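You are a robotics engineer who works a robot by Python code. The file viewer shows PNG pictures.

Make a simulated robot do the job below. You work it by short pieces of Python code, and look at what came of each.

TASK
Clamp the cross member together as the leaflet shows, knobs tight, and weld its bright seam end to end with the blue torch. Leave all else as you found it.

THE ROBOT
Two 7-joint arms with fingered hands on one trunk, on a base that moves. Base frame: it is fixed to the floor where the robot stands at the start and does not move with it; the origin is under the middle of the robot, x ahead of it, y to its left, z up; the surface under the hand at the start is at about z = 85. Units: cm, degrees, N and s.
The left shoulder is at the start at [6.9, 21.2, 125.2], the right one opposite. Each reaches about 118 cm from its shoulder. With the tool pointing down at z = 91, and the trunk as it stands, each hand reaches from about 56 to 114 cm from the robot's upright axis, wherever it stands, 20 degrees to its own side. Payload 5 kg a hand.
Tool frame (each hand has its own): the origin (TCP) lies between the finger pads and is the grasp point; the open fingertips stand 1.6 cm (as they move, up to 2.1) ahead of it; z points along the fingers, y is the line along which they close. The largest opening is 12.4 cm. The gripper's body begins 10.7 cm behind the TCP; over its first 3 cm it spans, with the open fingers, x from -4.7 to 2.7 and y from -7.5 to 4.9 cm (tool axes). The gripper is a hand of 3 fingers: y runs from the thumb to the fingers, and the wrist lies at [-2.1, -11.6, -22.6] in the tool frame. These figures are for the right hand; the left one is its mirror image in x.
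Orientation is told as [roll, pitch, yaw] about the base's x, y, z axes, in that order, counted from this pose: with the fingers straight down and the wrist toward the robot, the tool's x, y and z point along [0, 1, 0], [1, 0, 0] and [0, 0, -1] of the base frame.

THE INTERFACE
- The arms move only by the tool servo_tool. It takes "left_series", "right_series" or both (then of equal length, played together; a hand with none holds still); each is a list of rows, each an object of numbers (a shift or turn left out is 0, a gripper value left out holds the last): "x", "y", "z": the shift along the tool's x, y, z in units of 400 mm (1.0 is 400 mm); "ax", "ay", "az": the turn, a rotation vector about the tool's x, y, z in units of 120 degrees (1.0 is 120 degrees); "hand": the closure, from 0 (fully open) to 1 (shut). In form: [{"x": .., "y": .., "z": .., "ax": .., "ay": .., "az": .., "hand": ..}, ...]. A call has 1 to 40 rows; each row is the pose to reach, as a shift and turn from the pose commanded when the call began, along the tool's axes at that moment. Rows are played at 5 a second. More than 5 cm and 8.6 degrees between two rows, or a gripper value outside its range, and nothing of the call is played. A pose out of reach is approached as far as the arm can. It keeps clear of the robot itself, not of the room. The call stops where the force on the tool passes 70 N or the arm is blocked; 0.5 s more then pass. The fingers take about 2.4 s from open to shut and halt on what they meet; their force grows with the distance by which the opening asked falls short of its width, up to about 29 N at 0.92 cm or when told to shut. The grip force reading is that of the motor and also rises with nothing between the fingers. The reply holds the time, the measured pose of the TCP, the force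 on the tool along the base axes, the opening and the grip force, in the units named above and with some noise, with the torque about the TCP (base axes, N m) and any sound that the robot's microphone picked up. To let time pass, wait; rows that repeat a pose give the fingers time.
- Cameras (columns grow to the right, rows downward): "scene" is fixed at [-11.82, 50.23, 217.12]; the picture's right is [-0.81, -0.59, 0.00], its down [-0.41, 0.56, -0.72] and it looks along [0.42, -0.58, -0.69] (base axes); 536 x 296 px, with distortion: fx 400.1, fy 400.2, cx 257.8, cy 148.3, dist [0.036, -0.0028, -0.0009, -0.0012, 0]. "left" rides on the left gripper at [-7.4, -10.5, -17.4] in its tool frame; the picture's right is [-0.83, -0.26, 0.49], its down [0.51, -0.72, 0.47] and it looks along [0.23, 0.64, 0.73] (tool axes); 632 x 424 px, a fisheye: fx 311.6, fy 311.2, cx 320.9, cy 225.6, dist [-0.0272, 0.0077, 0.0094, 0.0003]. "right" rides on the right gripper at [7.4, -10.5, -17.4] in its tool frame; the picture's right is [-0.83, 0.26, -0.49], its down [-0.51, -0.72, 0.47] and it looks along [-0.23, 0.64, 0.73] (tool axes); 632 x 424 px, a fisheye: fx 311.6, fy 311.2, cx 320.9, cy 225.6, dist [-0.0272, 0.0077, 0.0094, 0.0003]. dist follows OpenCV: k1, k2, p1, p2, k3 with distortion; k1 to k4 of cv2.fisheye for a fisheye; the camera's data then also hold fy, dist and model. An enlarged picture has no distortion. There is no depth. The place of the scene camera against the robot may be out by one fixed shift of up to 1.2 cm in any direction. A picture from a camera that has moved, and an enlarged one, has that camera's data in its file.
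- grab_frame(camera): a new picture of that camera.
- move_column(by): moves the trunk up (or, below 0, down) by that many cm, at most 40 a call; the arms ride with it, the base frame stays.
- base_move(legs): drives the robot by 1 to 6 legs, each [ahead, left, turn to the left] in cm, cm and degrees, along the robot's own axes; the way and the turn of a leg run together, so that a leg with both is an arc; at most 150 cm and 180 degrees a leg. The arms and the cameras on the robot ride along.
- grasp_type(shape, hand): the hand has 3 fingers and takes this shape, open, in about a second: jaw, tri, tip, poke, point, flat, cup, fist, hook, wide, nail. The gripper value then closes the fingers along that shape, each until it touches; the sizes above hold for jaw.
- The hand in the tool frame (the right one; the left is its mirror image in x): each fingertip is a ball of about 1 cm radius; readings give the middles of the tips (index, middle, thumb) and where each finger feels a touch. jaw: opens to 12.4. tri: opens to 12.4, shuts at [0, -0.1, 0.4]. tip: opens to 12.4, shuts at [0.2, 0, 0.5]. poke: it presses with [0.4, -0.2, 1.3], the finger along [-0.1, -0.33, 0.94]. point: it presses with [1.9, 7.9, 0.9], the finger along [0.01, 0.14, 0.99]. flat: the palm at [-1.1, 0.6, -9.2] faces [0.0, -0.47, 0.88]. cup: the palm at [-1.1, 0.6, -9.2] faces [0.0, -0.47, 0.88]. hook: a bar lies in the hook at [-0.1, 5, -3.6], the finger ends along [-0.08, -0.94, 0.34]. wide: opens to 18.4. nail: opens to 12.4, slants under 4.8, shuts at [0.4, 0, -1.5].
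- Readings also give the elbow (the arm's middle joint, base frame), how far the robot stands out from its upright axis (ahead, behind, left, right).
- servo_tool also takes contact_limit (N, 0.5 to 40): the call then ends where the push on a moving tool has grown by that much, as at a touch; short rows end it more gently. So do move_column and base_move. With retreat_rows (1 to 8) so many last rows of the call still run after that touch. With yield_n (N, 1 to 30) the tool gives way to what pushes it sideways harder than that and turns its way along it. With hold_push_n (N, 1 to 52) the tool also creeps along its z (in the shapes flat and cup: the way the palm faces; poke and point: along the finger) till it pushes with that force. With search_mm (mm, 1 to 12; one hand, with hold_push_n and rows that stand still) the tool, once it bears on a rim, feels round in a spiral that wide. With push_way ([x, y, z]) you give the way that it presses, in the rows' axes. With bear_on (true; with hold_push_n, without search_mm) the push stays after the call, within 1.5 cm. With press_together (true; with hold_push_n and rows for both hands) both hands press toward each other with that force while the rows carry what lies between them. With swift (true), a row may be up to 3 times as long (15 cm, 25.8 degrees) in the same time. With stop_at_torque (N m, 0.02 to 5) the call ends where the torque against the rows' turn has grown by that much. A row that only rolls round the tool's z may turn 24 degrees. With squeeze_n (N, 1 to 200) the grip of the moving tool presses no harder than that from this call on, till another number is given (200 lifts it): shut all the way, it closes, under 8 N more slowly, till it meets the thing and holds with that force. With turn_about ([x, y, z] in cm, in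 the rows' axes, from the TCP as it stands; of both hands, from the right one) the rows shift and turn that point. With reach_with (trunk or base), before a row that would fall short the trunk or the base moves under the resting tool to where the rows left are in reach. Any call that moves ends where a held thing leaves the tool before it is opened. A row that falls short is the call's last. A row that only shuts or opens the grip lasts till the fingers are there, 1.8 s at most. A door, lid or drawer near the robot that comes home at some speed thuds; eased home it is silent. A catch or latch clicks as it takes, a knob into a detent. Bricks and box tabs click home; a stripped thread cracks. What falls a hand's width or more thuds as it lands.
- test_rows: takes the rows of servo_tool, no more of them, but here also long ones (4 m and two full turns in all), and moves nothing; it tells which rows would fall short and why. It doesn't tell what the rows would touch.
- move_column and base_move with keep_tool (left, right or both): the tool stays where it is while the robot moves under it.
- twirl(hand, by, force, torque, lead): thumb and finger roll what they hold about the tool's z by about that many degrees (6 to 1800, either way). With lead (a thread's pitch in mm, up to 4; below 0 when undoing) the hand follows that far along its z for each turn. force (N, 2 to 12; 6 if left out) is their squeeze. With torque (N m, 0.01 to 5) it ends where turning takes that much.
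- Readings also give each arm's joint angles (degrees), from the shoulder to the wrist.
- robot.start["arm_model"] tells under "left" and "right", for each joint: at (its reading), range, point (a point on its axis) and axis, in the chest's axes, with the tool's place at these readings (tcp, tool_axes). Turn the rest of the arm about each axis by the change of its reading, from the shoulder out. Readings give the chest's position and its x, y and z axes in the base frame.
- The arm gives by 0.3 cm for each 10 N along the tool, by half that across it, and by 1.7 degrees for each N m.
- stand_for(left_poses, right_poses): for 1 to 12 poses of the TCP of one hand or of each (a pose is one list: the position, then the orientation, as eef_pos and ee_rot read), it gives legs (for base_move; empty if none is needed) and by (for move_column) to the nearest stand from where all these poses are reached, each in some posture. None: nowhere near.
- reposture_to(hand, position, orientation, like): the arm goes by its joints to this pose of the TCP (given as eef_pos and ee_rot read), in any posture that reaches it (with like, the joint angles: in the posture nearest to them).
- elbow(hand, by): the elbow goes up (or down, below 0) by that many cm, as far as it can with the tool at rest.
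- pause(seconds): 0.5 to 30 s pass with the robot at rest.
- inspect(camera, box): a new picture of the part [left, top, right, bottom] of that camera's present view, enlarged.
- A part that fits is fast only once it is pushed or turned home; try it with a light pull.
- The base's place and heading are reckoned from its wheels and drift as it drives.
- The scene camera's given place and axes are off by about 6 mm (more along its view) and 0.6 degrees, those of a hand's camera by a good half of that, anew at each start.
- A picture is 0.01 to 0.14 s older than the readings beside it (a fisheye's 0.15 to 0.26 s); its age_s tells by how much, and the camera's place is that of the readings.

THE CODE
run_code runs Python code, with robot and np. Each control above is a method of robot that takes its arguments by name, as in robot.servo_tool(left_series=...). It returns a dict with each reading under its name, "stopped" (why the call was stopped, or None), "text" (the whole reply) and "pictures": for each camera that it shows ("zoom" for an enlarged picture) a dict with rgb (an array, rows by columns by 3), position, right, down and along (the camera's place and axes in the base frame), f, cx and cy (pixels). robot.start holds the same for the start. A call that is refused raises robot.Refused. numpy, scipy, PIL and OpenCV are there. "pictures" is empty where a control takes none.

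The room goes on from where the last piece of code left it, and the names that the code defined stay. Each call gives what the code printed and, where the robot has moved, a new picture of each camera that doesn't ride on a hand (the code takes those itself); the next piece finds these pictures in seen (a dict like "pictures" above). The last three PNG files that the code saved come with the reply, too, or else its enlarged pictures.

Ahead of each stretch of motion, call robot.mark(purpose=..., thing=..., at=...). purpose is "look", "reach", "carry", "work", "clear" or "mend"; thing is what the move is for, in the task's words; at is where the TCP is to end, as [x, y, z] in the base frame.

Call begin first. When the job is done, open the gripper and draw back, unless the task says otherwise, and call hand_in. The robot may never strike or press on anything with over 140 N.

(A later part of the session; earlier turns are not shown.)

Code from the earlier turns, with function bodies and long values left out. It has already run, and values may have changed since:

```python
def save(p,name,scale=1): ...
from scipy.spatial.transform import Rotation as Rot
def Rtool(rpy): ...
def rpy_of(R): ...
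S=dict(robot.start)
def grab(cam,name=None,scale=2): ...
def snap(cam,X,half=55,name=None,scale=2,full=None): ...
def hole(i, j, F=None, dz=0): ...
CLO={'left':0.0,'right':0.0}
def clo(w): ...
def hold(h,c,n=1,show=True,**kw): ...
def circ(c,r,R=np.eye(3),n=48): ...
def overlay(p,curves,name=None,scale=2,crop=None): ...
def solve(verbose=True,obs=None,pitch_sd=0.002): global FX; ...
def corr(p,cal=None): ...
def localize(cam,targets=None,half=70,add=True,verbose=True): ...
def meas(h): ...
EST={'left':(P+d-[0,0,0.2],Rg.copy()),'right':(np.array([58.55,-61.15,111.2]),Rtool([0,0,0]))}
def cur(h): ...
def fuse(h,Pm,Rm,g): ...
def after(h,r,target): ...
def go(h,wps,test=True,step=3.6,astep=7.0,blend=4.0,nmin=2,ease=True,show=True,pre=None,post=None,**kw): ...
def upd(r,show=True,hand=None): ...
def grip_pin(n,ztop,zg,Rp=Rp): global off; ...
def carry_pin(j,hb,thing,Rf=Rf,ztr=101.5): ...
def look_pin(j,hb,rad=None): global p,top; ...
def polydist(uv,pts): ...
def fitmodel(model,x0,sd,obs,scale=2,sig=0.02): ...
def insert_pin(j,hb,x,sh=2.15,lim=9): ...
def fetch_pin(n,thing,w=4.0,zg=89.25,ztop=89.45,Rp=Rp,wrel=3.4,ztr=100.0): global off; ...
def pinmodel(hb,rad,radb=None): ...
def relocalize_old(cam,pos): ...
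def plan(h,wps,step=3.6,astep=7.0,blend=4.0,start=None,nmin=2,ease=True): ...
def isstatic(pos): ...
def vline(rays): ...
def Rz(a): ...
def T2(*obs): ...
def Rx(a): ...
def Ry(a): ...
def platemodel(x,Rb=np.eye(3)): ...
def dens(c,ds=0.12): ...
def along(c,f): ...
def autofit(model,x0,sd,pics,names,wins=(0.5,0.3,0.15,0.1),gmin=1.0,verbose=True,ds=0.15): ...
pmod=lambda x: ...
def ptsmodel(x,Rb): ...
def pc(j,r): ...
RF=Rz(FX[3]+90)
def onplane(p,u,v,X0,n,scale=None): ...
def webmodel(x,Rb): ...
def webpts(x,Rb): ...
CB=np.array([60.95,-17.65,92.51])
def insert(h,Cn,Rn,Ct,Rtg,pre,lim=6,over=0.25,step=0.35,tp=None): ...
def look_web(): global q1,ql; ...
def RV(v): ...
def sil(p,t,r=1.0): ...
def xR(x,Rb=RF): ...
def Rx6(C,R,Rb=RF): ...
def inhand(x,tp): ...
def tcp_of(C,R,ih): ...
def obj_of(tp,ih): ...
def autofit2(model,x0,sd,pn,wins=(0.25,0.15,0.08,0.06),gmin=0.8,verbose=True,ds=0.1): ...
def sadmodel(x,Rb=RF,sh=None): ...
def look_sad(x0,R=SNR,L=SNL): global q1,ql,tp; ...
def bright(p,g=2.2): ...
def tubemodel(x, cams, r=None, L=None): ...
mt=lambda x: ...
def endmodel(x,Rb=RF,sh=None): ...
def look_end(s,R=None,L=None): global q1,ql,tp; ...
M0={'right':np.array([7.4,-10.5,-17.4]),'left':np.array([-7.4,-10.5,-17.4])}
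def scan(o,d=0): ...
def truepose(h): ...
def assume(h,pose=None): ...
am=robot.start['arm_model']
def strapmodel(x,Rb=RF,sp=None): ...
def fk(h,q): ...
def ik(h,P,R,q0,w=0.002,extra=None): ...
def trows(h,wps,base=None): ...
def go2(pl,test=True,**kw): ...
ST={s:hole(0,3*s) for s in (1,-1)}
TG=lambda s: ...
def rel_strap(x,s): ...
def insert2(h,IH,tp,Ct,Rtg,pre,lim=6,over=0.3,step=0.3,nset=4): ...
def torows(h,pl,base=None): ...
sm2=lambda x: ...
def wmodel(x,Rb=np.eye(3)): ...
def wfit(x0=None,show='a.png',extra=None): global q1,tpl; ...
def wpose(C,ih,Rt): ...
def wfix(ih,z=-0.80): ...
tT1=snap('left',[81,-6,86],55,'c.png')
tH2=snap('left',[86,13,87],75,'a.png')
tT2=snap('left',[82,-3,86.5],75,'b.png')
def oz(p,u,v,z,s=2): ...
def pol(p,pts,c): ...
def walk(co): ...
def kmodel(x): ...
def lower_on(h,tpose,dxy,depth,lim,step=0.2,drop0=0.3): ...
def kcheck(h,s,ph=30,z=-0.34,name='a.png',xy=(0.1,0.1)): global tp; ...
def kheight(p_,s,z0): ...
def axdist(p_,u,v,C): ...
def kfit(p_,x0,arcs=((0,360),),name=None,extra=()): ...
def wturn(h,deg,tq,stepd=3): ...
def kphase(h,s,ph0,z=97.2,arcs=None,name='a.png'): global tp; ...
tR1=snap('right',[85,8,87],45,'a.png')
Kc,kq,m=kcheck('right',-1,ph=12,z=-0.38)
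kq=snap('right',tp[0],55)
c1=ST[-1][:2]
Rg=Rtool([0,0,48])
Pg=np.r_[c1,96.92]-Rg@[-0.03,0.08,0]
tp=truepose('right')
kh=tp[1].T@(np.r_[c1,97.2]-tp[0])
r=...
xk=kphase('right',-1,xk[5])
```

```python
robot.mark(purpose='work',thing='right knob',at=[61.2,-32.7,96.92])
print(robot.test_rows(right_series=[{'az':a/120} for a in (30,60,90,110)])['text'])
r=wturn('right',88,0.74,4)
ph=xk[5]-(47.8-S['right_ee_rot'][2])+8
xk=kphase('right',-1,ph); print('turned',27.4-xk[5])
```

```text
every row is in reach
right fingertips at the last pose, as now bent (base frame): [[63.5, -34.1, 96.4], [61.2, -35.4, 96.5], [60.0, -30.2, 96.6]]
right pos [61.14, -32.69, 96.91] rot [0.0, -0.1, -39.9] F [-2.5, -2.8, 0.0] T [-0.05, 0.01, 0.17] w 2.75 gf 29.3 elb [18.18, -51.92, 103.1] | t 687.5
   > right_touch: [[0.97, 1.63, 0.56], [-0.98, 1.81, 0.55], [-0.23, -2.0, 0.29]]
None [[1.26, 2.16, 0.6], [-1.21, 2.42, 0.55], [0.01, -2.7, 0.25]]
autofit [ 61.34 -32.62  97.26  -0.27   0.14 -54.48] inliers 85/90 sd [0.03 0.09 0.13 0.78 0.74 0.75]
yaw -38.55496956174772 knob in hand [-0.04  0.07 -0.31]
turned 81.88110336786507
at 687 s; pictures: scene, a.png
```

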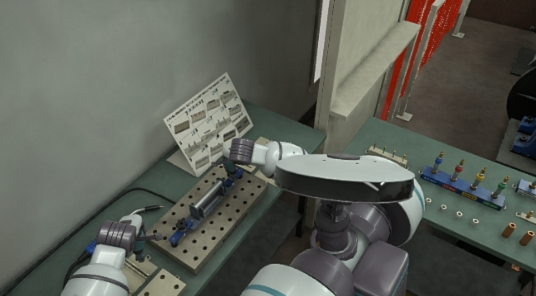

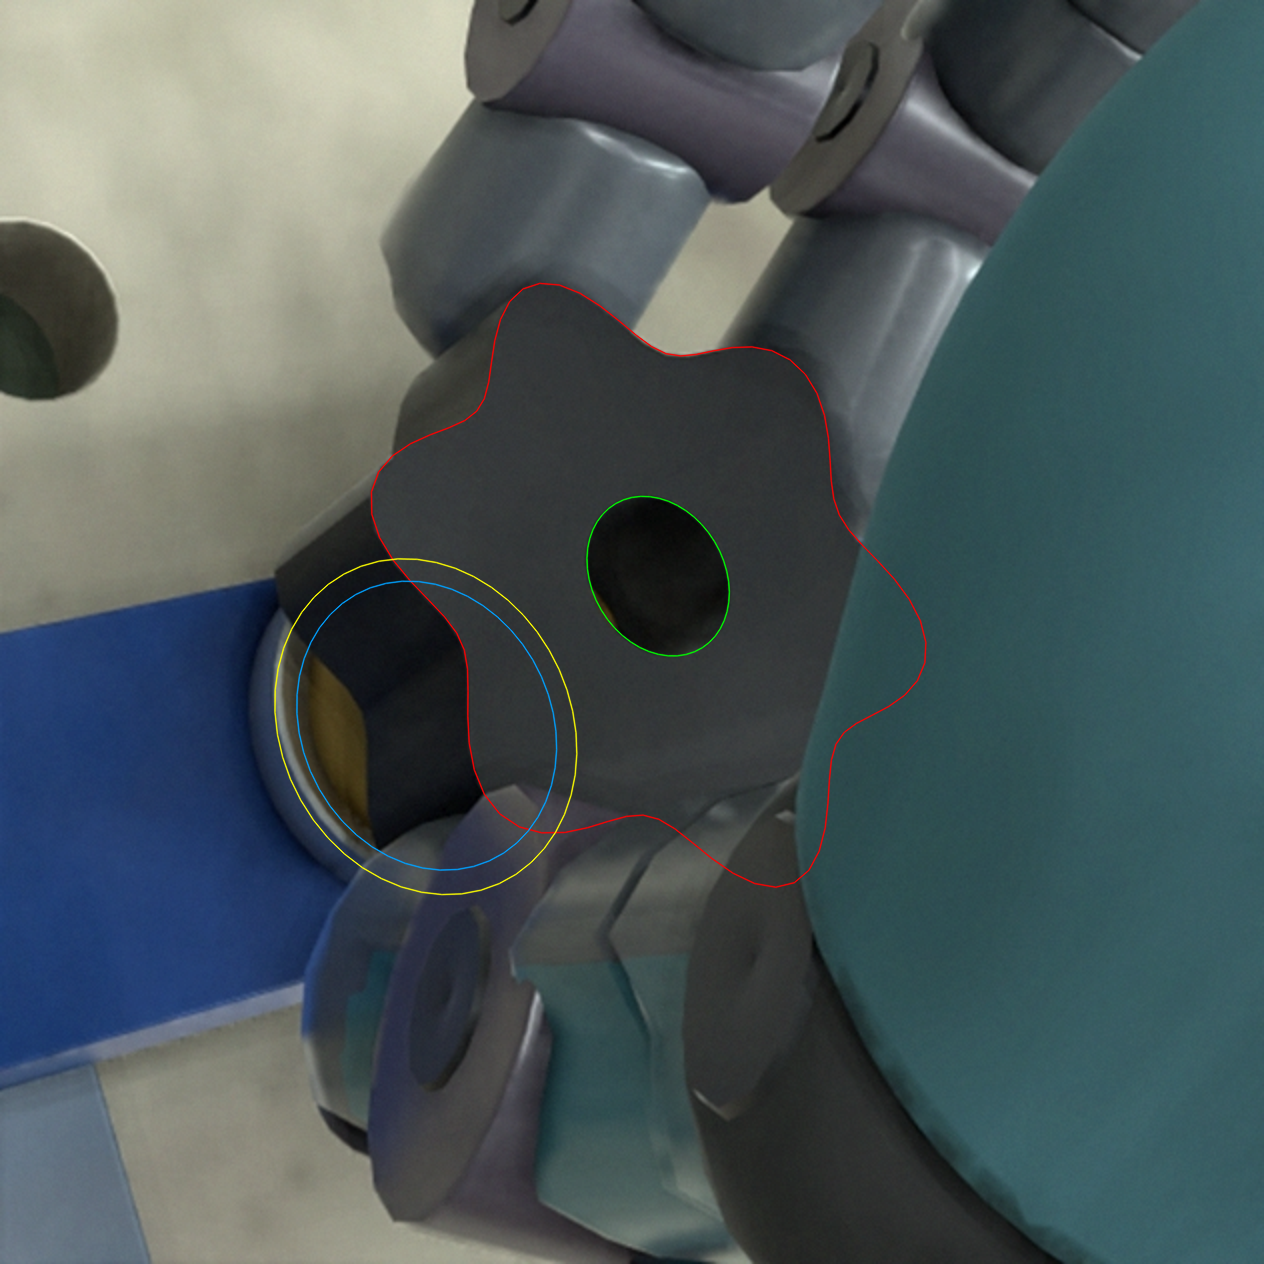

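```python
rows=[{'hand':clo(5.2)}]*3+[{'az':-a/120,'hand':clo(5.2)} for a in (6,18,34,50,66,78,84,85)]
r=upd(robot.servo_tool(right_series=rows),hand='right'); CLO['right']=clo(5.2); after('right',r,None); print(r['stopped'])
localize('right',targets=TG(-1),half=55,add=False); tp=truepose('right'); kh=tp[1].T@(np.r_[c1,97.2]-tp[0]); print('knob in hand',kh)
if np.abs(kh[:2]).max()<0.3:
    r=hold('right',1.0,3,squeeze_n=200)
    r=wturn('right',84,0.74,4)
    xk=kphase('right',-1,-54.5-(45-S['right_ee_rot'][2])+12); print('turned',-54.5-xk[5])
```

```text
right pos [61.29, -32.67, 96.94] rot [-0.2, 0.0, 45.2] F [-0.8, -0.4, 0.1] T [0.01, -0.03, 0.03] w 5.06 gf 0.0 elb [15.07, -61.81, 114.07] | t 691.0
None
localized right 9 holes; dev [ 0.07  0.07  0.02 -0.11  0.1   0.36] err 0.002
knob in hand [-0.05 -0.08 -0.28]
right pos [61.31, -32.69, 96.89] rot [0.1, 0.0, 45.1] F [0.39, -0.11, 0.14] T [0.03, 0.0, -0.04] w 3.09 gf 20.2 elb [15.07, -61.81, 114.07] | t 692.6
   > right_touch: [[1.12, 1.74, 0.45], [-1.01, 1.7, 0.38], [0.2, -2.07, 0.29]]
right pos [61.42, -32.49, 96.78] rot [0.3, -0.2, -38.0] F [3.0, 4.7, 0.4] T [-0.03, -0.07, 0.64] w 2.8 gf 29.1 elb [18.16, -52.96, 104.14] | t 699.3
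   > right_touch: [[0.89, 1.54, 0.41], [-1.02, 1.89, 0.48], [-0.29, -1.92, 0.38]]
None [[1.37, 2.12, 0.44], [-1.29, 2.42, 0.5], [-0.19, -2.56, 0.27]]
autofit [  61.28  -32.65   97.24   -0.19    0.04 -113.28] inliers 88/90 sd [0.03 0.09 0.12 0.74 0.73 0.77]
yaw -37.76506049848528 knob in hand [-0.31  0.1  -0.35]
turned 58.78149997171286
at 699 s; pictures: scene, a.png
```

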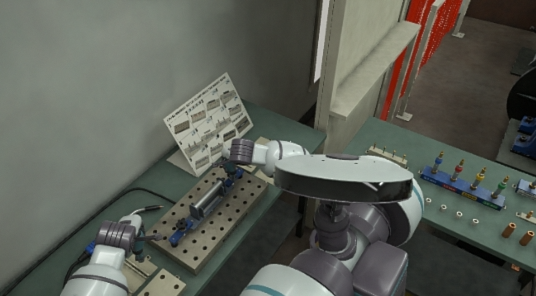

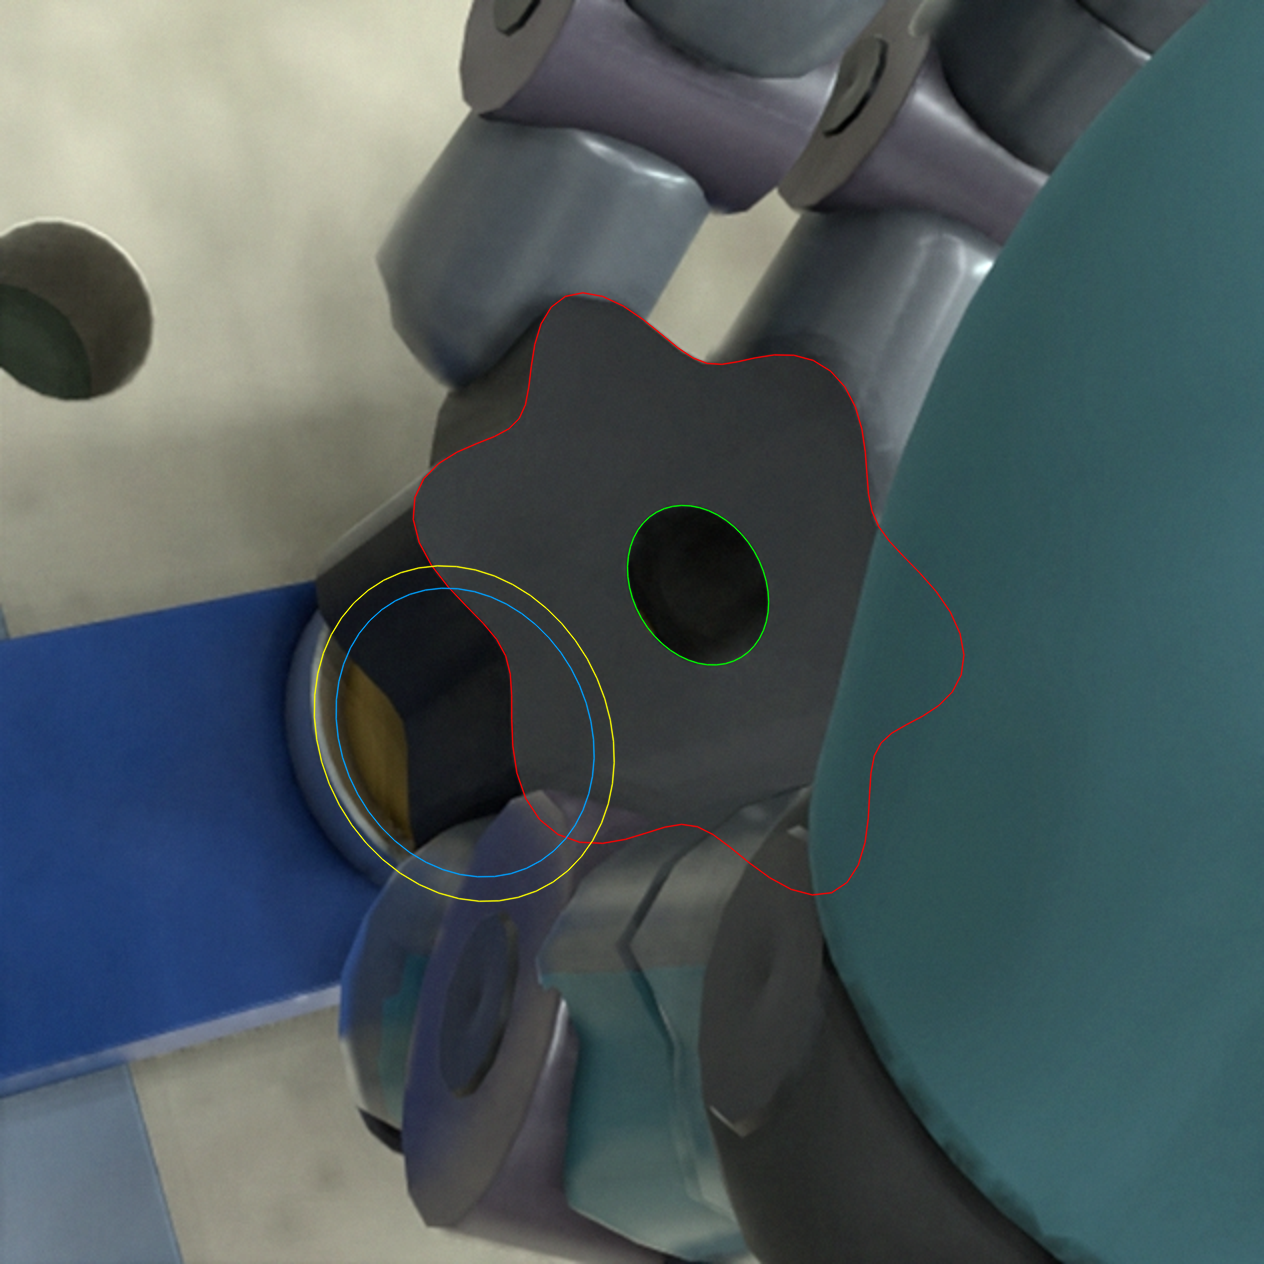

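```python
print(am['left'] if isinstance(am,dict) else am)
print(CB,RF, S['chest position'],S['left_joint angles'])
# torch frame: origin on handle axis at the trigger's middle; h forward, t toward trigger, n=h x t (down as it lies)
def frame(h,t):
    h=np.array(h,float); h/=np.linalg.norm(h); t=np.array(t,float); t-=h*(t@h); t/=np.linalg.norm(t); return np.stack([h,t,np.cross(h,t)],1)
TO=np.array([86.1,11.0,86.5]); TR=frame([0.03,-1,0],[-1,0,0])
WT=TR.T@(np.array([78.62,-9.35,86.51])-TO); DN=np.array([78.62,-9.35,86.51])-[83.4,-3.85,86.55]; DN=TR.T@DN/np.linalg.norm(DN); print('wire',WT,'dir',DN,np.degrees(np.arctan2(DN[1],DN[0])))
```

```text
{'at': [79.45, 7.58, -37.26, 91.37, 15.94, -99.82, 37.72], 'range': [[-66.0, 170.0], [-23.0, 147.0], [-147.0, 147.0], [2.0, 144.0], [-164.0, 164.0], [-115.0, 115.0], [-172.0, 172.0]], 'point': [[2.0, 12.79, 0.0], [2.0, 21.17, 0.0], [15.98, 23.07, -2.6], [49.42, 25.33, -5.92], [55.78, 17.23, 4.4], [61.81, -0.88, 27.58], [66.72, -0.88, 25.09]], 'axis': [[0.0, -1.0, 0.0], [0.1831, 0.0, 0.9831], [-0.9745, -0.1319, 0.1815], [-0.0076, -0.789, -0.6144], [-0.2008, 0.6031, -0.772], [-0.2762, -0.7909, -0.546], [-0.8919, -0.0007, 0.4523]], 'slides': [False, False, False, False, False, False, False], 'tcp': [82.13, -3.0, 12.43], 'tool_axes': [[-0.0006, 1.0, 0.0004], [0.898, 0.0004, 0.4401], [0.4401, 0.0007, -0.898]]}
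[ 60.95 -17.65  92.51] [[-0.03 -1.    0.  ]
 [ 1.   -0.03  0.  ]
 [ 0.    0.    1.  ]] [0.05, 0.07, 136.64] [72.5, 60.1, -64.5, 124.7, 63.7, -64.0, 25.7]
wire [20.12  8.09 -0.01] dir [0.73 0.68 0.01] 42.71196653002823
at 699 s; pictures: none, as the robot has not moved
```

```python
U=RF[:,0]; V=RF[:,1]; Z=np.array([0,0,1.])
def seam(u,v=0.5,z=0.25): return CB+u*U+v*V+z*Z
def torchR(phi,el=45,lean=0,dn=None):
    dn=DN if dn is None else dn; b=np.arctan2(dn[1],dn[0]); e=np.radians(el)
    d=-V*np.cos(e)-Z*np.sin(e); up=-V*np.sin(e)+Z*np.cos(e)
    l=np.radians(lean); d2=d*np.cos(l)+U*np.sin(l); u2=U*np.cos(l)-d*np.sin(l)
    w=up*np.cos(np.radians(phi))-u2*np.sin(np.radians(phi))
    return frame(np.cos(b)*d2-np.sin(b)*w,np.sin(b)*d2+np.cos(b)*w)
def gripfor(rho,yy=12.0,dz=0.25):
    Rg=Rz(1.7)@Rtool([-rho,0,0]); Pg=TO+TR@[11.0-yy,0.5,0]+[0,0,dz]-Rg@[0,0,0.45]
    return Pg,Rg
print(Rz(90))
Pg,Rg=gripfor(12); IHT=(Rg.T@(TO-Pg),Rg.T@TR); print(Pg,rpy_of(Rg),IHT)
def handfor(tip,Rt,ih,wt=None):
    wt=WT if wt is None else wt; R=Rt@ih[1].T; return tip-Rt@wt-R@ih[0],R
qq=np.array(S['left_joint angles']); qg,e=ik('left',Pg,Rg,qq); print('grip',qg,e,fk('left',qg)[2][3])
for phi in (15,0,-15,-30,-45,-60):
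    Pw,Rw=handfor(seam(0),torchR(phi),IHT); q_=qg.copy()
    Pl=np.array([68,10,116.]); rv=Rot.from_matrix(Rg.T@Rw).as_rotvec()
    if rv[2]<0: rv=rv*(np.linalg.norm(rv)-2*np.pi)/np.linalg.norm(rv)
    es=[]
    for a in np.linspace(0,1,25):
        q_,e=ik('left',Pl+(Pw-Pl)*a,Rg@Rot.from_rotvec(rv*a).as_matrix(),q_); es.append(e)
    pts=fk('left',q_)[2]
    print(phi,'TCP',Pw.round(1),'z',Rw[:,2],'y',Rw[:,1],'rot',np.degrees(np.linalg.norm(rv)).round(),'q',q_.round(),'err',round(max(es),2),'elb',pts[3].round(),'wr',pts[5].round(),'cam',(Pw+Rw@M0['left']).round(1),'rear',(seam(0)+torchR(phi)@([-15,0,0]-WT)).round())
```

```text
[[ 0. -1.  0.]
 [ 1.  0.  0.]
 [ 0.  0.  1.]]
[85.57 12.08 87.19] [-12.    0.    1.7] (array([-0.93,  0.5 ,  0.9 ]), array([[-0.98, -0.  ,  0.21],
       [ 0.  , -1.  ,  0.  ],
       [ 0.21,  0.  ,  0.98]]))
grip [ 65.5   31.6  -64.91  76.1   40.89 -52.74  51.29] 0.00081714413794582 [ 37.45  43.53 112.84]
15 TCP [ 52.  -19.5 113.6] z [-0.14 -0.91 -0.38] y [-0.99  0.17 -0.02] rot 189.0 q [ 109.   20. -116.   91.   -3.   66.   -4.] err 0.0 elb [ 48.  35. 141.] wr [ 66.  -2. 124.] cam [ 65.5  -2.6 113.6] rear [ 51. -23. 127.]
0 TCP [ 52.  -17.2 113.7] z [ 0.03 -0.98 -0.21] y [-1.   -0.02 -0.04] rot 182.0 q [ 91.  32. -95. 100. -18.  56.   2.] err 0.0 elb [ 44.  44. 128.] wr [ 63.   5. 121.] cam [ 62.2   1.6 110.5] rear [ 51. -18. 128.]
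-15 TCP [ 51.6 -14.9 113.3] z [ 0.22 -0.98 -0.03] y [-0.98 -0.21 -0.02] rot 174.0 q [ 66.  37. -71. 107. -33.  51.   7.] err 0.0 elb [ 36.  48. 114.] wr [ 58.   9. 116.] cam [ 58.2   4.5 106.6] rear [ 50. -13. 127.]
-30 TCP [ 50.8 -12.9 112.6] z [ 0.39 -0.91  0.15] y [-0.92 -0.39  0.03] rot 167.0 q [ 40.  33. -45. 112. -48.  51.  11.] err 0.0 elb [ 24.  45. 101.] wr [ 53.  12. 111.] cam [ 53.9   5.9 102.3] rear [ 49.  -9. 126.]
-45 TCP [ 49.7 -11.2 111.5] z [ 0.55 -0.78  0.31] y [-0.83 -0.54  0.11] rot 159.0 q [  74.   46. -100.  116. -148.  -39.  112.] err 0.0 elb [ 34.  53. 120.] wr [ 47.  13. 105.] cam [49.5  5.6 97.9] rear [ 47.  -5. 124.]
-60 TCP [ 48.3 -10.  110.1] z [ 0.67 -0.59  0.44] y [-0.72 -0.65  0.22] rot 152.0 q [  68.   45. -102.  117. -131.  -47.   87.] err 0.0 elb [ 32.  52. 116.] wr [41. 12. 99.] cam [45.4  3.8 93.7] rear [ 44.  -3. 121.]
at 699 s; pictures: none, as the robot has not moved
```

```python
EST['right']=meas('right'); P,R=cur('right')
robot.mark(purpose='clear',thing='right knob',at=[46,-36,97])
r=go('right',[(P+[0,-0.1,5.0],None)],pre=[clo(4.8)]*3,step=2.0,ease=1,show=False); print(r['stopped'])
EST['left']=meas('left'); Pg,Rg=gripfor(10); Ph=Pg-Rg[:,2]*6.5
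robot.mark(purpose='reach',thing='blue torch',at=[float(v) for v in Pg])
r=go2({'right':plan('right',[((54,-37,103),(0,0,0)),((46,-36,97),(0,0,20),clo(6))]),'left':plan('left',[((80,14.5,102),(-7,0,-4),clo(7.6)),(Ph,Rg)],step=3.0)}); print(r['stopped'])
fR=grab('right','b.png'); f=grab('left','a.png')
```

```text
None
left pos [85.37, 13.13, 93.6] rot [-9.9, 0.1, 1.8] F [0.1, -0.2, 0.1] T [-0.02, -0.01, 0.01] w 7.6 gf 0.1 elb [38.06, 45.03, 115.96] | t 707.0
right pos [45.94, -36.04, 97.15] rot [-0.3, 0.2, 19.2] F [0.2, 0.3, -0.3] T [0.03, 0.0, 0.03] w 5.81 gf 0.1 elb [-1.41, -65.59, 119.33] | t 707.0
None
at 707 s; pictures: scene, b.png, a.png
```

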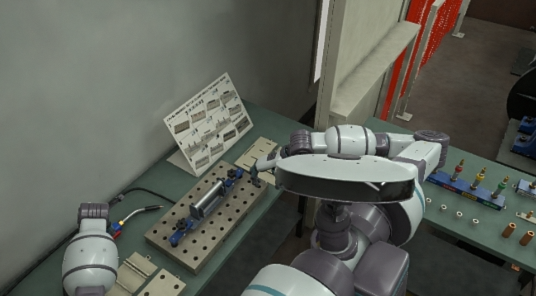

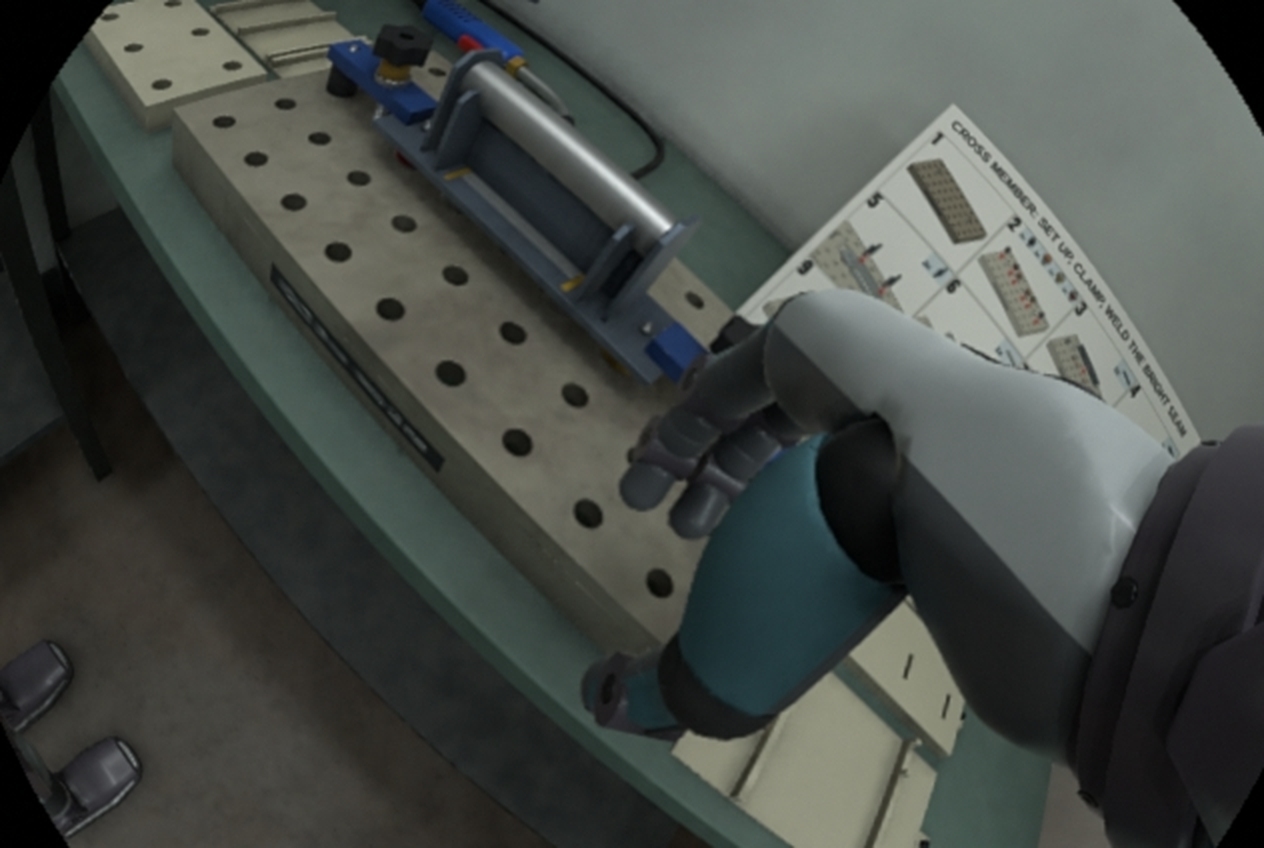

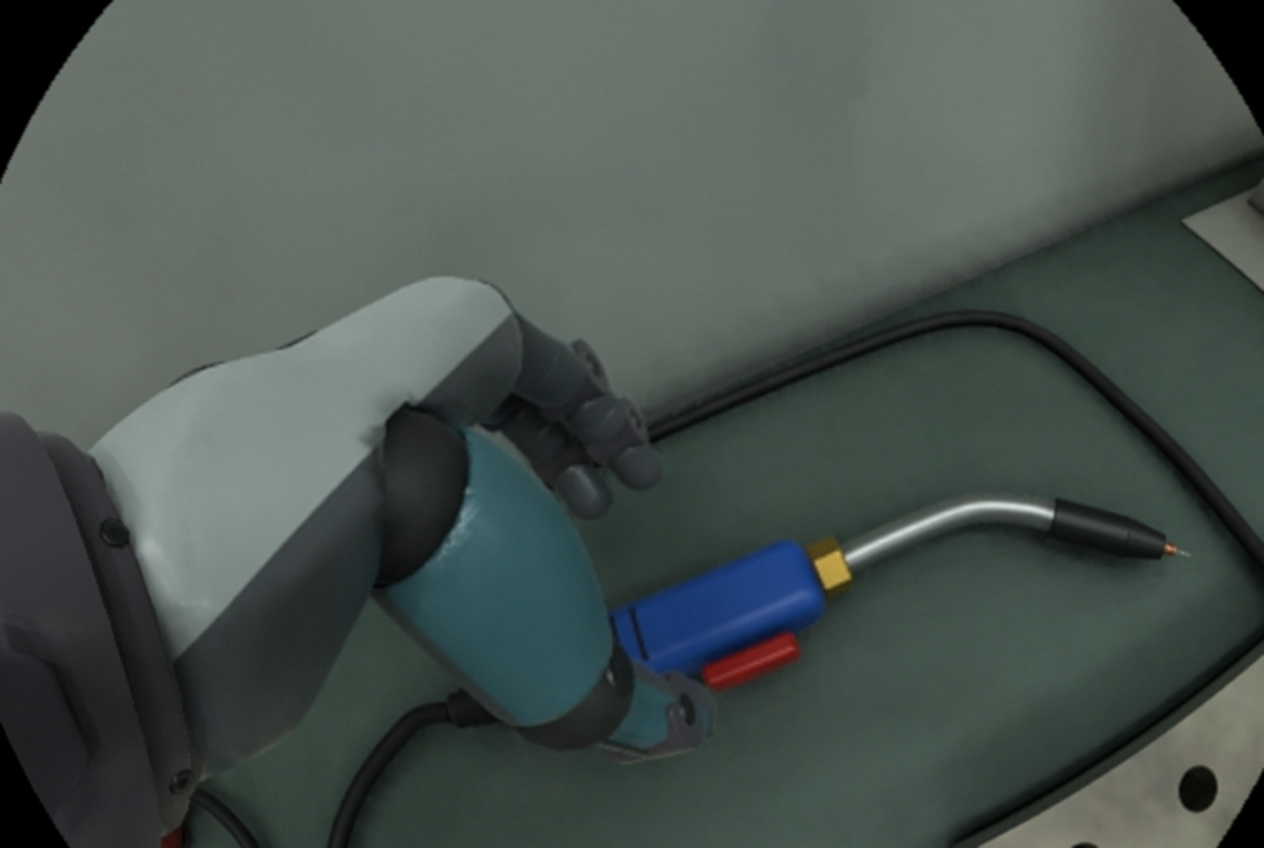

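```python
print(localize('right',targets=[hole(-1,0),hole(-2,0),hole(-1,2),hole(-2,2),hole(-1,-1),hole(-2,-2),hole(-1,4),hole(-2,3)],half=45,add=False))
sR0=snap('right',seam(0,0,2.5),85); save(bright(sR0,1.5),'a.png',2)
print(localize('left',targets=[hole(2,3),hole(2,4),hole(2,2),hole(1,3),hole(1,4)],half=60,add=False))
tH3=snap('left',[85.6,10,87],75,'b.png'); tT3=snap('left',[83,-4,86.5],75,'c.png')
```

```text
localized right 40 holes; dev [ 0.09  0.03 -0.05 -0.09 -0.03 -0.03] err 0.003
[ 0.09  0.03 -0.05 -0.09 -0.03 -0.03]
localized left 14 holes; dev [-0.02 -0.   -0.12 -0.01 -0.05  0.  ] err 0.006
[-0.02 -0.   -0.12 -0.01 -0.05  0.  ]
at 707 s; pictures: a.png, b.png, c.png
```

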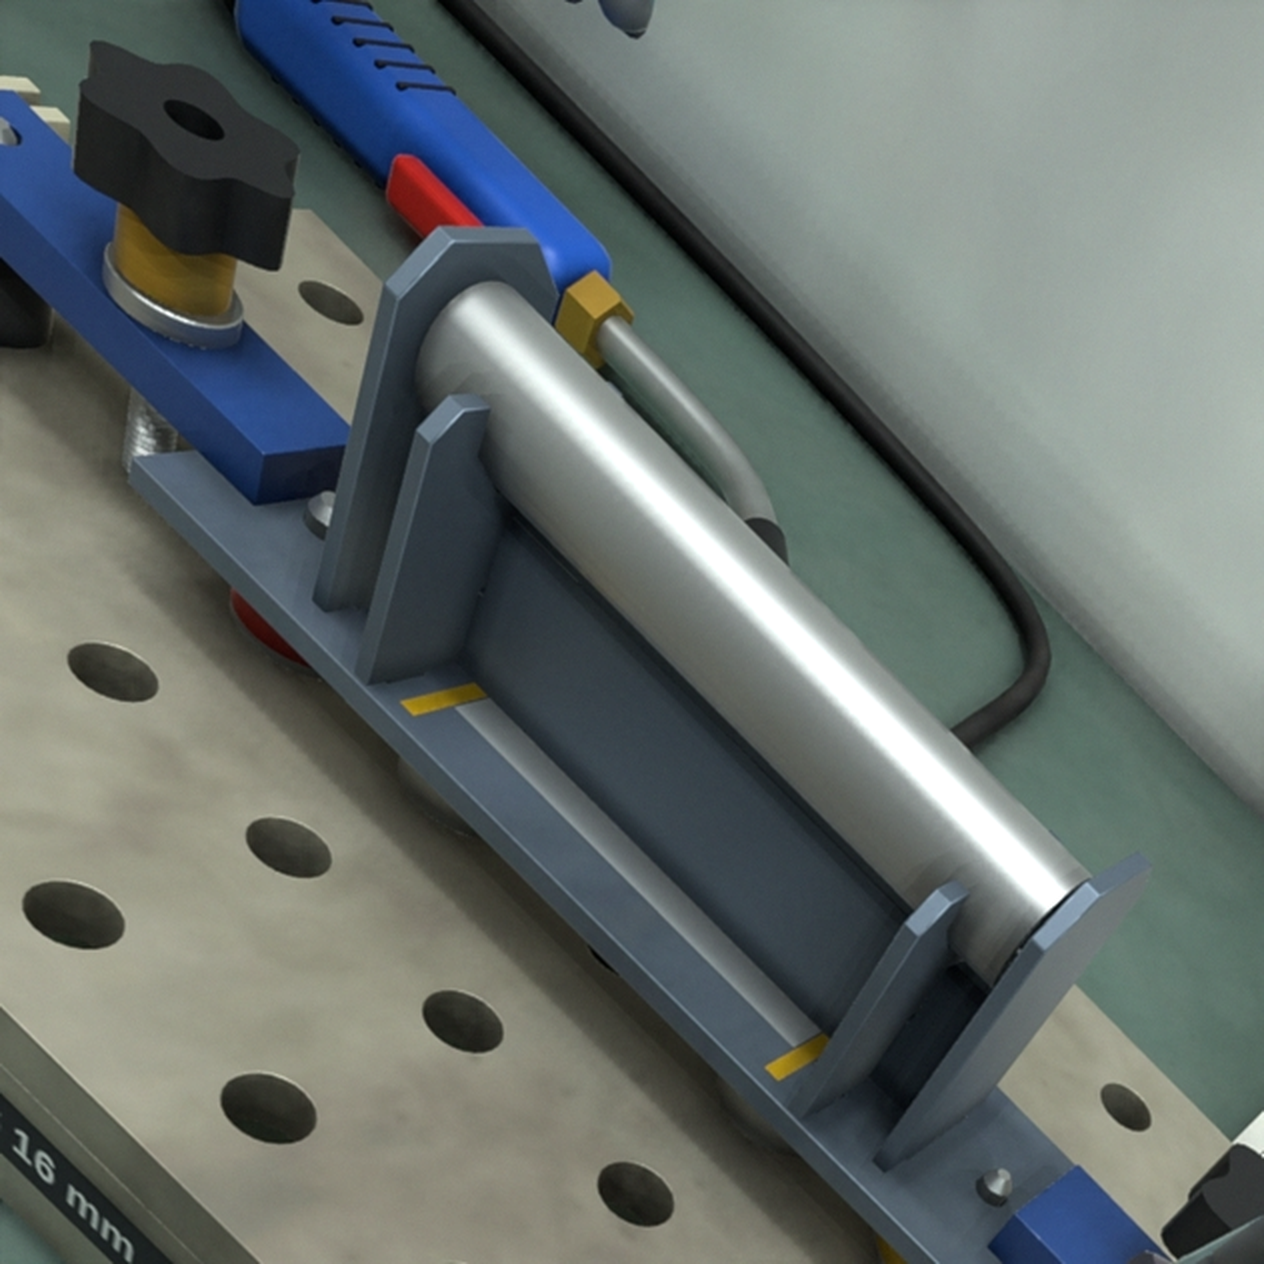

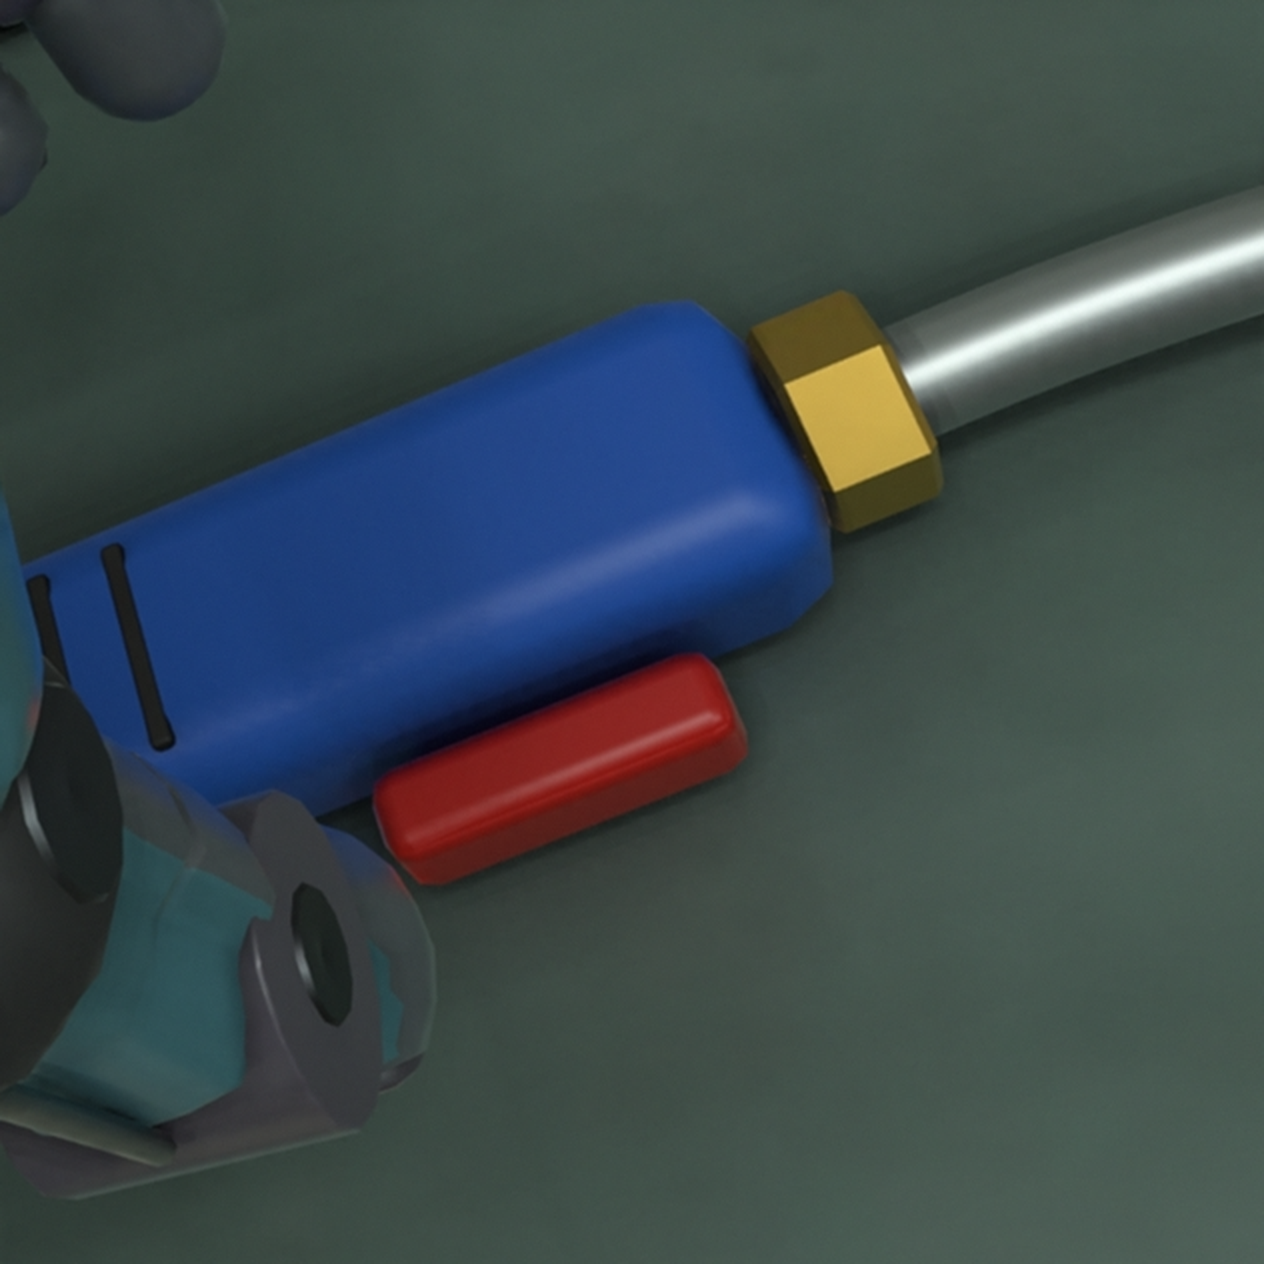

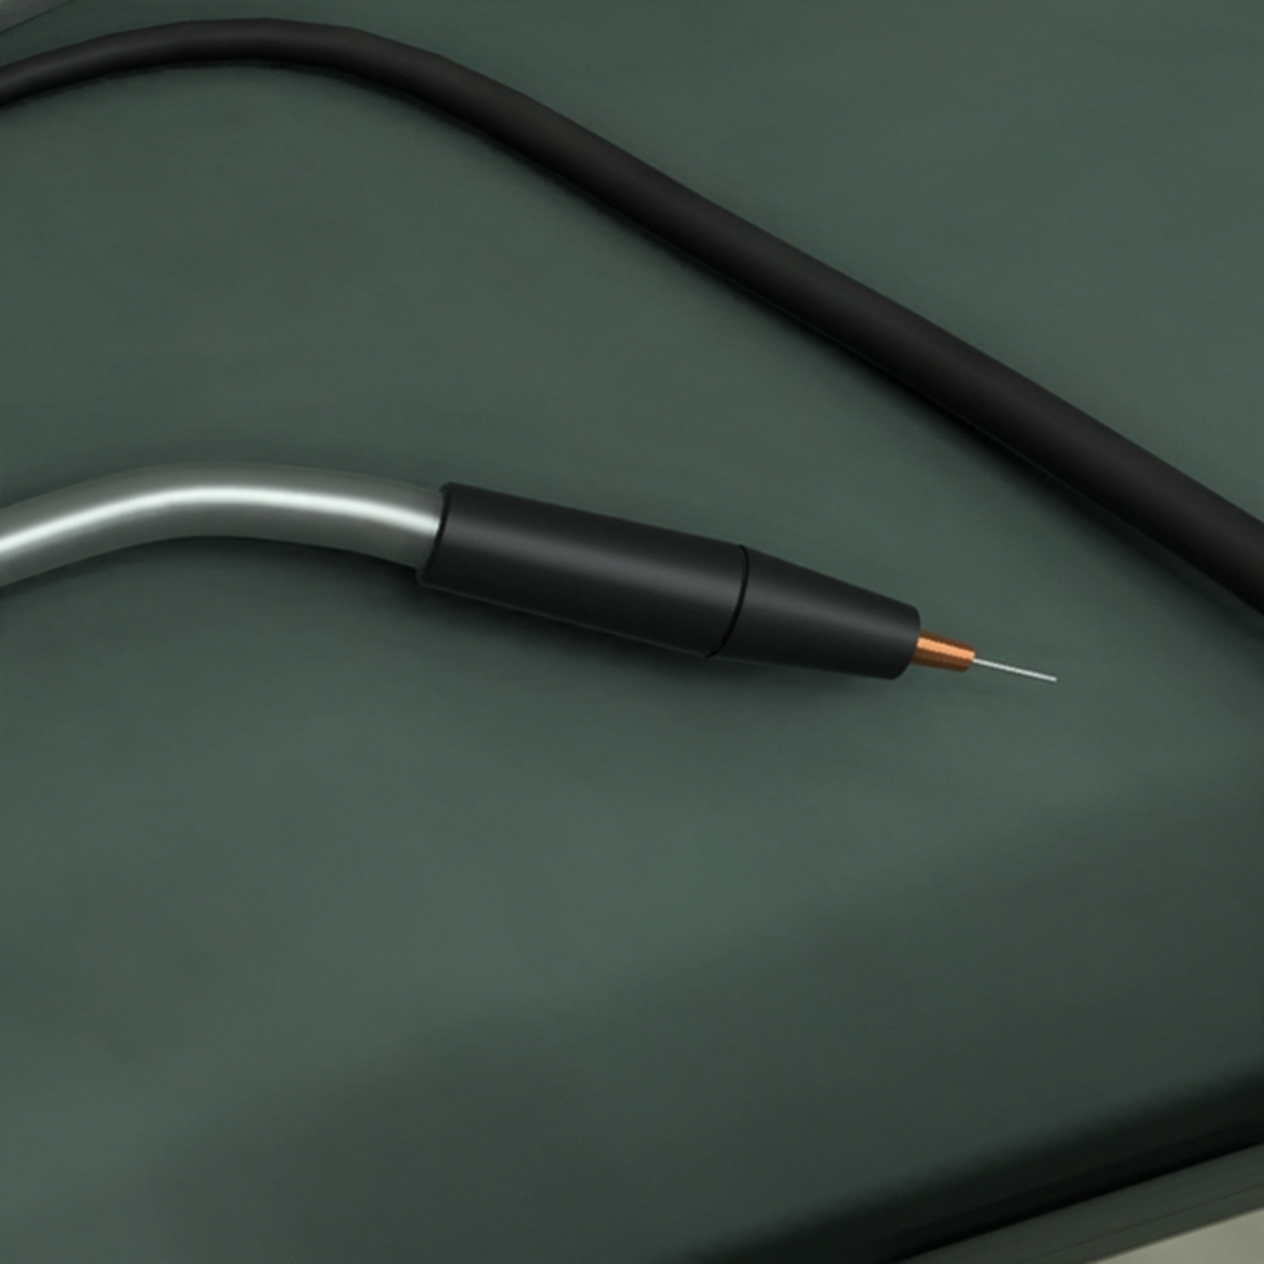

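```python
TF={}
for nm,ob in dict(ribA=[(tH2,495,773),(tH3,163,741),(tR1,533,251)],ribB=[(tH2,460,668),(tH3,111,553),(tR1,643,286)],
  nRA=[(tH2,1033,463),(tH3,835,492),(tR1,706,549)],nFA=[(tH2,1113,410),(tH3,931,454),(tR1,733,584)],nFB=[(tH2,1060,333),(tH3,881,345),(tR1,786,568)],nRB=[(tH2,983,386),(tH3,784,384),(tR1,760,529)],
  wire=[(tT2,1013,616),(tT1,923,637),(tT3,1056,679)],cu=[(tT2,937,629),(tT1,853,629),(tT3,972,660)],noz=[(tT2,879,638),(tT1,800,622),(tT3,906,643)]).items():
    X,e=T2(*ob); TF[nm]=X; print(nm,X,e,TR.T@(X-TO))
for nm,(u,v,z) in dict(trigFo=(735,722,87.0),trigFi=(700,655,87.15),trigRo=(405,862,87.0),trigRi=(380,782,87.15),back1=(25,567,87.4),back2=(650,303,87.4),fr=(830,590,85.6),neck1=(912,378,86.5),neck2=(1264,250,86.5),nozr=(0,0,0)).items():
    if z: X=oz(tH3,u,v,z); print(nm,X,TR.T@(X-TO))
for u,v in [(0,548),(225,498),(436,536),(728,601)]: X=oz(tT3,u,v,86.5); print(X,TR.T@(X-TO))
for nm,(u,v) in dict(yLi=(413,715),yLo=(402,702),yLw=(485,696),bandL=(458,708),yRi=(767,1068),yRo=(778,1080),yRw=(822,1035),bandR=(795,1048),plc=(130,462)).items():
    X=oz(sR0,u,v,92.51); print(nm,RF.T@(X-CB))
```

```text
ribA [84.83 15.07 87.9 ] 0.06 [-4.11  1.15 -1.4 ]
ribB [87.28 15.11 87.91] 0.1 [-4.07 -1.3  -1.41]
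nRA [85.13  6.92 87.01] 0.08 [ 4.05  1.09 -0.51]
nFA [85.15  5.75 87.03] 0.05 [ 5.22  1.11 -0.53]
nFB [86.29  5.78 87.63] 0.09 [ 5.22 -0.03 -1.13]
nRB [86.26  6.96 87.66] 0.08 [ 4.04 -0.04 -1.16]
wire [78.6  -9.34 86.52] 0.01 [20.11  8.11 -0.02]
cu [79.17 -8.68 86.55] 0.02 [19.46  7.52 -0.05]
noz [79.66 -8.18 86.56] 0.02 [18.98  7.01 -0.06]
trigFo [83.1   8.98 87.  ] [ 1.93  3.06 -0.5 ]
trigFi [83.86  9.05 87.15] [ 1.88  2.3  -0.65]
trigRo [82.91 12.94 87.  ] [-2.03  3.13 -0.5 ]
trigRi [83.78 12.92 87.15] [-1.99  2.27 -0.65]
back1 [87.73 16.41 87.4 ] [-5.36 -1.79 -0.9 ]
back2 [87.96  7.97 87.4 ] [ 3.08 -1.77 -0.9 ]
fr [84.58  7.37 85.6 ] [3.58 1.63 0.9 ]
neck1 [86.26  5.5  86.5 ] [5.5 0.  0. ]
neck2 [86.18  1.27 86.5 ] [9.72 0.21 0.  ]
[86.25  2.46 86.5 ] [8.54 0.1  0.  ]
[85.59 -1.52 86.5 ] [12.5   0.89  0.  ]
[83.6  -3.99 86.5 ] [14.91  2.95  0.  ]
[81.05 -6.79 86.5 ] [17.63  5.58  0.  ]
yLi [5.05 2.39 0.  ]
yLo [5.41 2.35 0.  ]
yLw [5.06 0.31 0.  ]
bandL [4.94 1.22 0.  ]
yRi [-5.11  2.33  0.  ]
yRo [-5.45  2.35  0.  ]
yRw [-5.08  0.3   0.  ]
bandR [-5.04  1.25  0.  ]
plc [12.3   3.06  0.  ]
at 707 s; pictures: none, as the robot has not moved
```

```python
DN=np.array([1,1,0])/np.sqrt(2); TFt={k:TR.T@(v-TO) for k,v in TF.items()}; WT=TFt['wire']
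tp=truepose('left'); EST['left']=tp; print(tp[0],rpy_of(tp[1]))
Rg=Rz(1.7)@Rtool([-10,0,0]); Pg=TO+TR@[-0.9,0.68,-0.2]-Rg@[0,0,0.45]; print(Pg)
r=go('left',[(Pg-Rg[:,2]*2.5,Rg),(Pg,Rg)],step=1.3,blend=1,contact_limit=6); print(r['stopped'],S['left_fingertips'])
localize('left',targets=[hole(2,3),hole(2,4),hole(2,2),hole(1,3),hole(1,4)],half=60,add=False); tp=truepose('left'); print(tp[0],rpy_of(tp[1]),'pad centre in torch frame',TR.T@(tp[0]+tp[1]@[0,0,0.45]-TO))
q=snap('left',[85.3,10.5,87],75,'a.png')
```

```text
[85.34 13.29 93.68] [-9.95  0.09  1.8 ]
[85.39 11.96 87.14]
left pos [85.54, 11.84, 87.06] rot [-9.9, 0.2, 1.8] F [0.2, 0.4, 0.8] T [0.0, -0.01, 0.01] w 7.6 gf 0.0 elb [37.95, 42.94, 112.89] | t 710.2
None [[-1.2, 4.84, 0.48], [1.18, 4.8, 0.45], [0.01, -4.96, 0.41]]
Traceback (most recent call last):
  File "code206", line 5, in <module>
    localize('left',targets=[hole(2,3),hole(2,4),hole(2,2),hole(1,3),hole(1,4)],half=60,add=False); tp=truepose('left'); print(tp[0],rpy_of(tp[1]),'pad centre in torch frame',TR.T@(tp[0]+tp[1]@[0,0,0.45]-TO))
    ~~~~~~~~^^^^^^^^^^^^^^^^^^^^^^^^^^^^^^^^^^^^^^^^^^^^^^^^^^^^^^^^^^^^^^^^^^^^^^^^^^^^^^^^^^^^^^
  File "code27", line 21, in localize
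    for X in targets: ob+=findholes(snap(cam,X,half,full=f),add=add,win=0.7)
                                    ~~~~^^^^^^^^^^^^^^^^^^^
  File "code9", line 32, in snap
    return zoom(cam,box,name,scale)
  File "code9", line 25, in zoom
    p=tag(robot.inspect(camera=cam,box=[int(round(b)) for b in box])['pictures']['zoom'],cam)
          ~~~~~~~~~~~~~^^^^^^^^^^^^^^^^^^^^^^^^^^^^^^^^^^^^^^^^^^^^^
Refused: the op, or a key or number that it needs
at 710 s; pictures: scene, 2004_zoom.png, 2005_zoom.png, 2006_zoom.png
```

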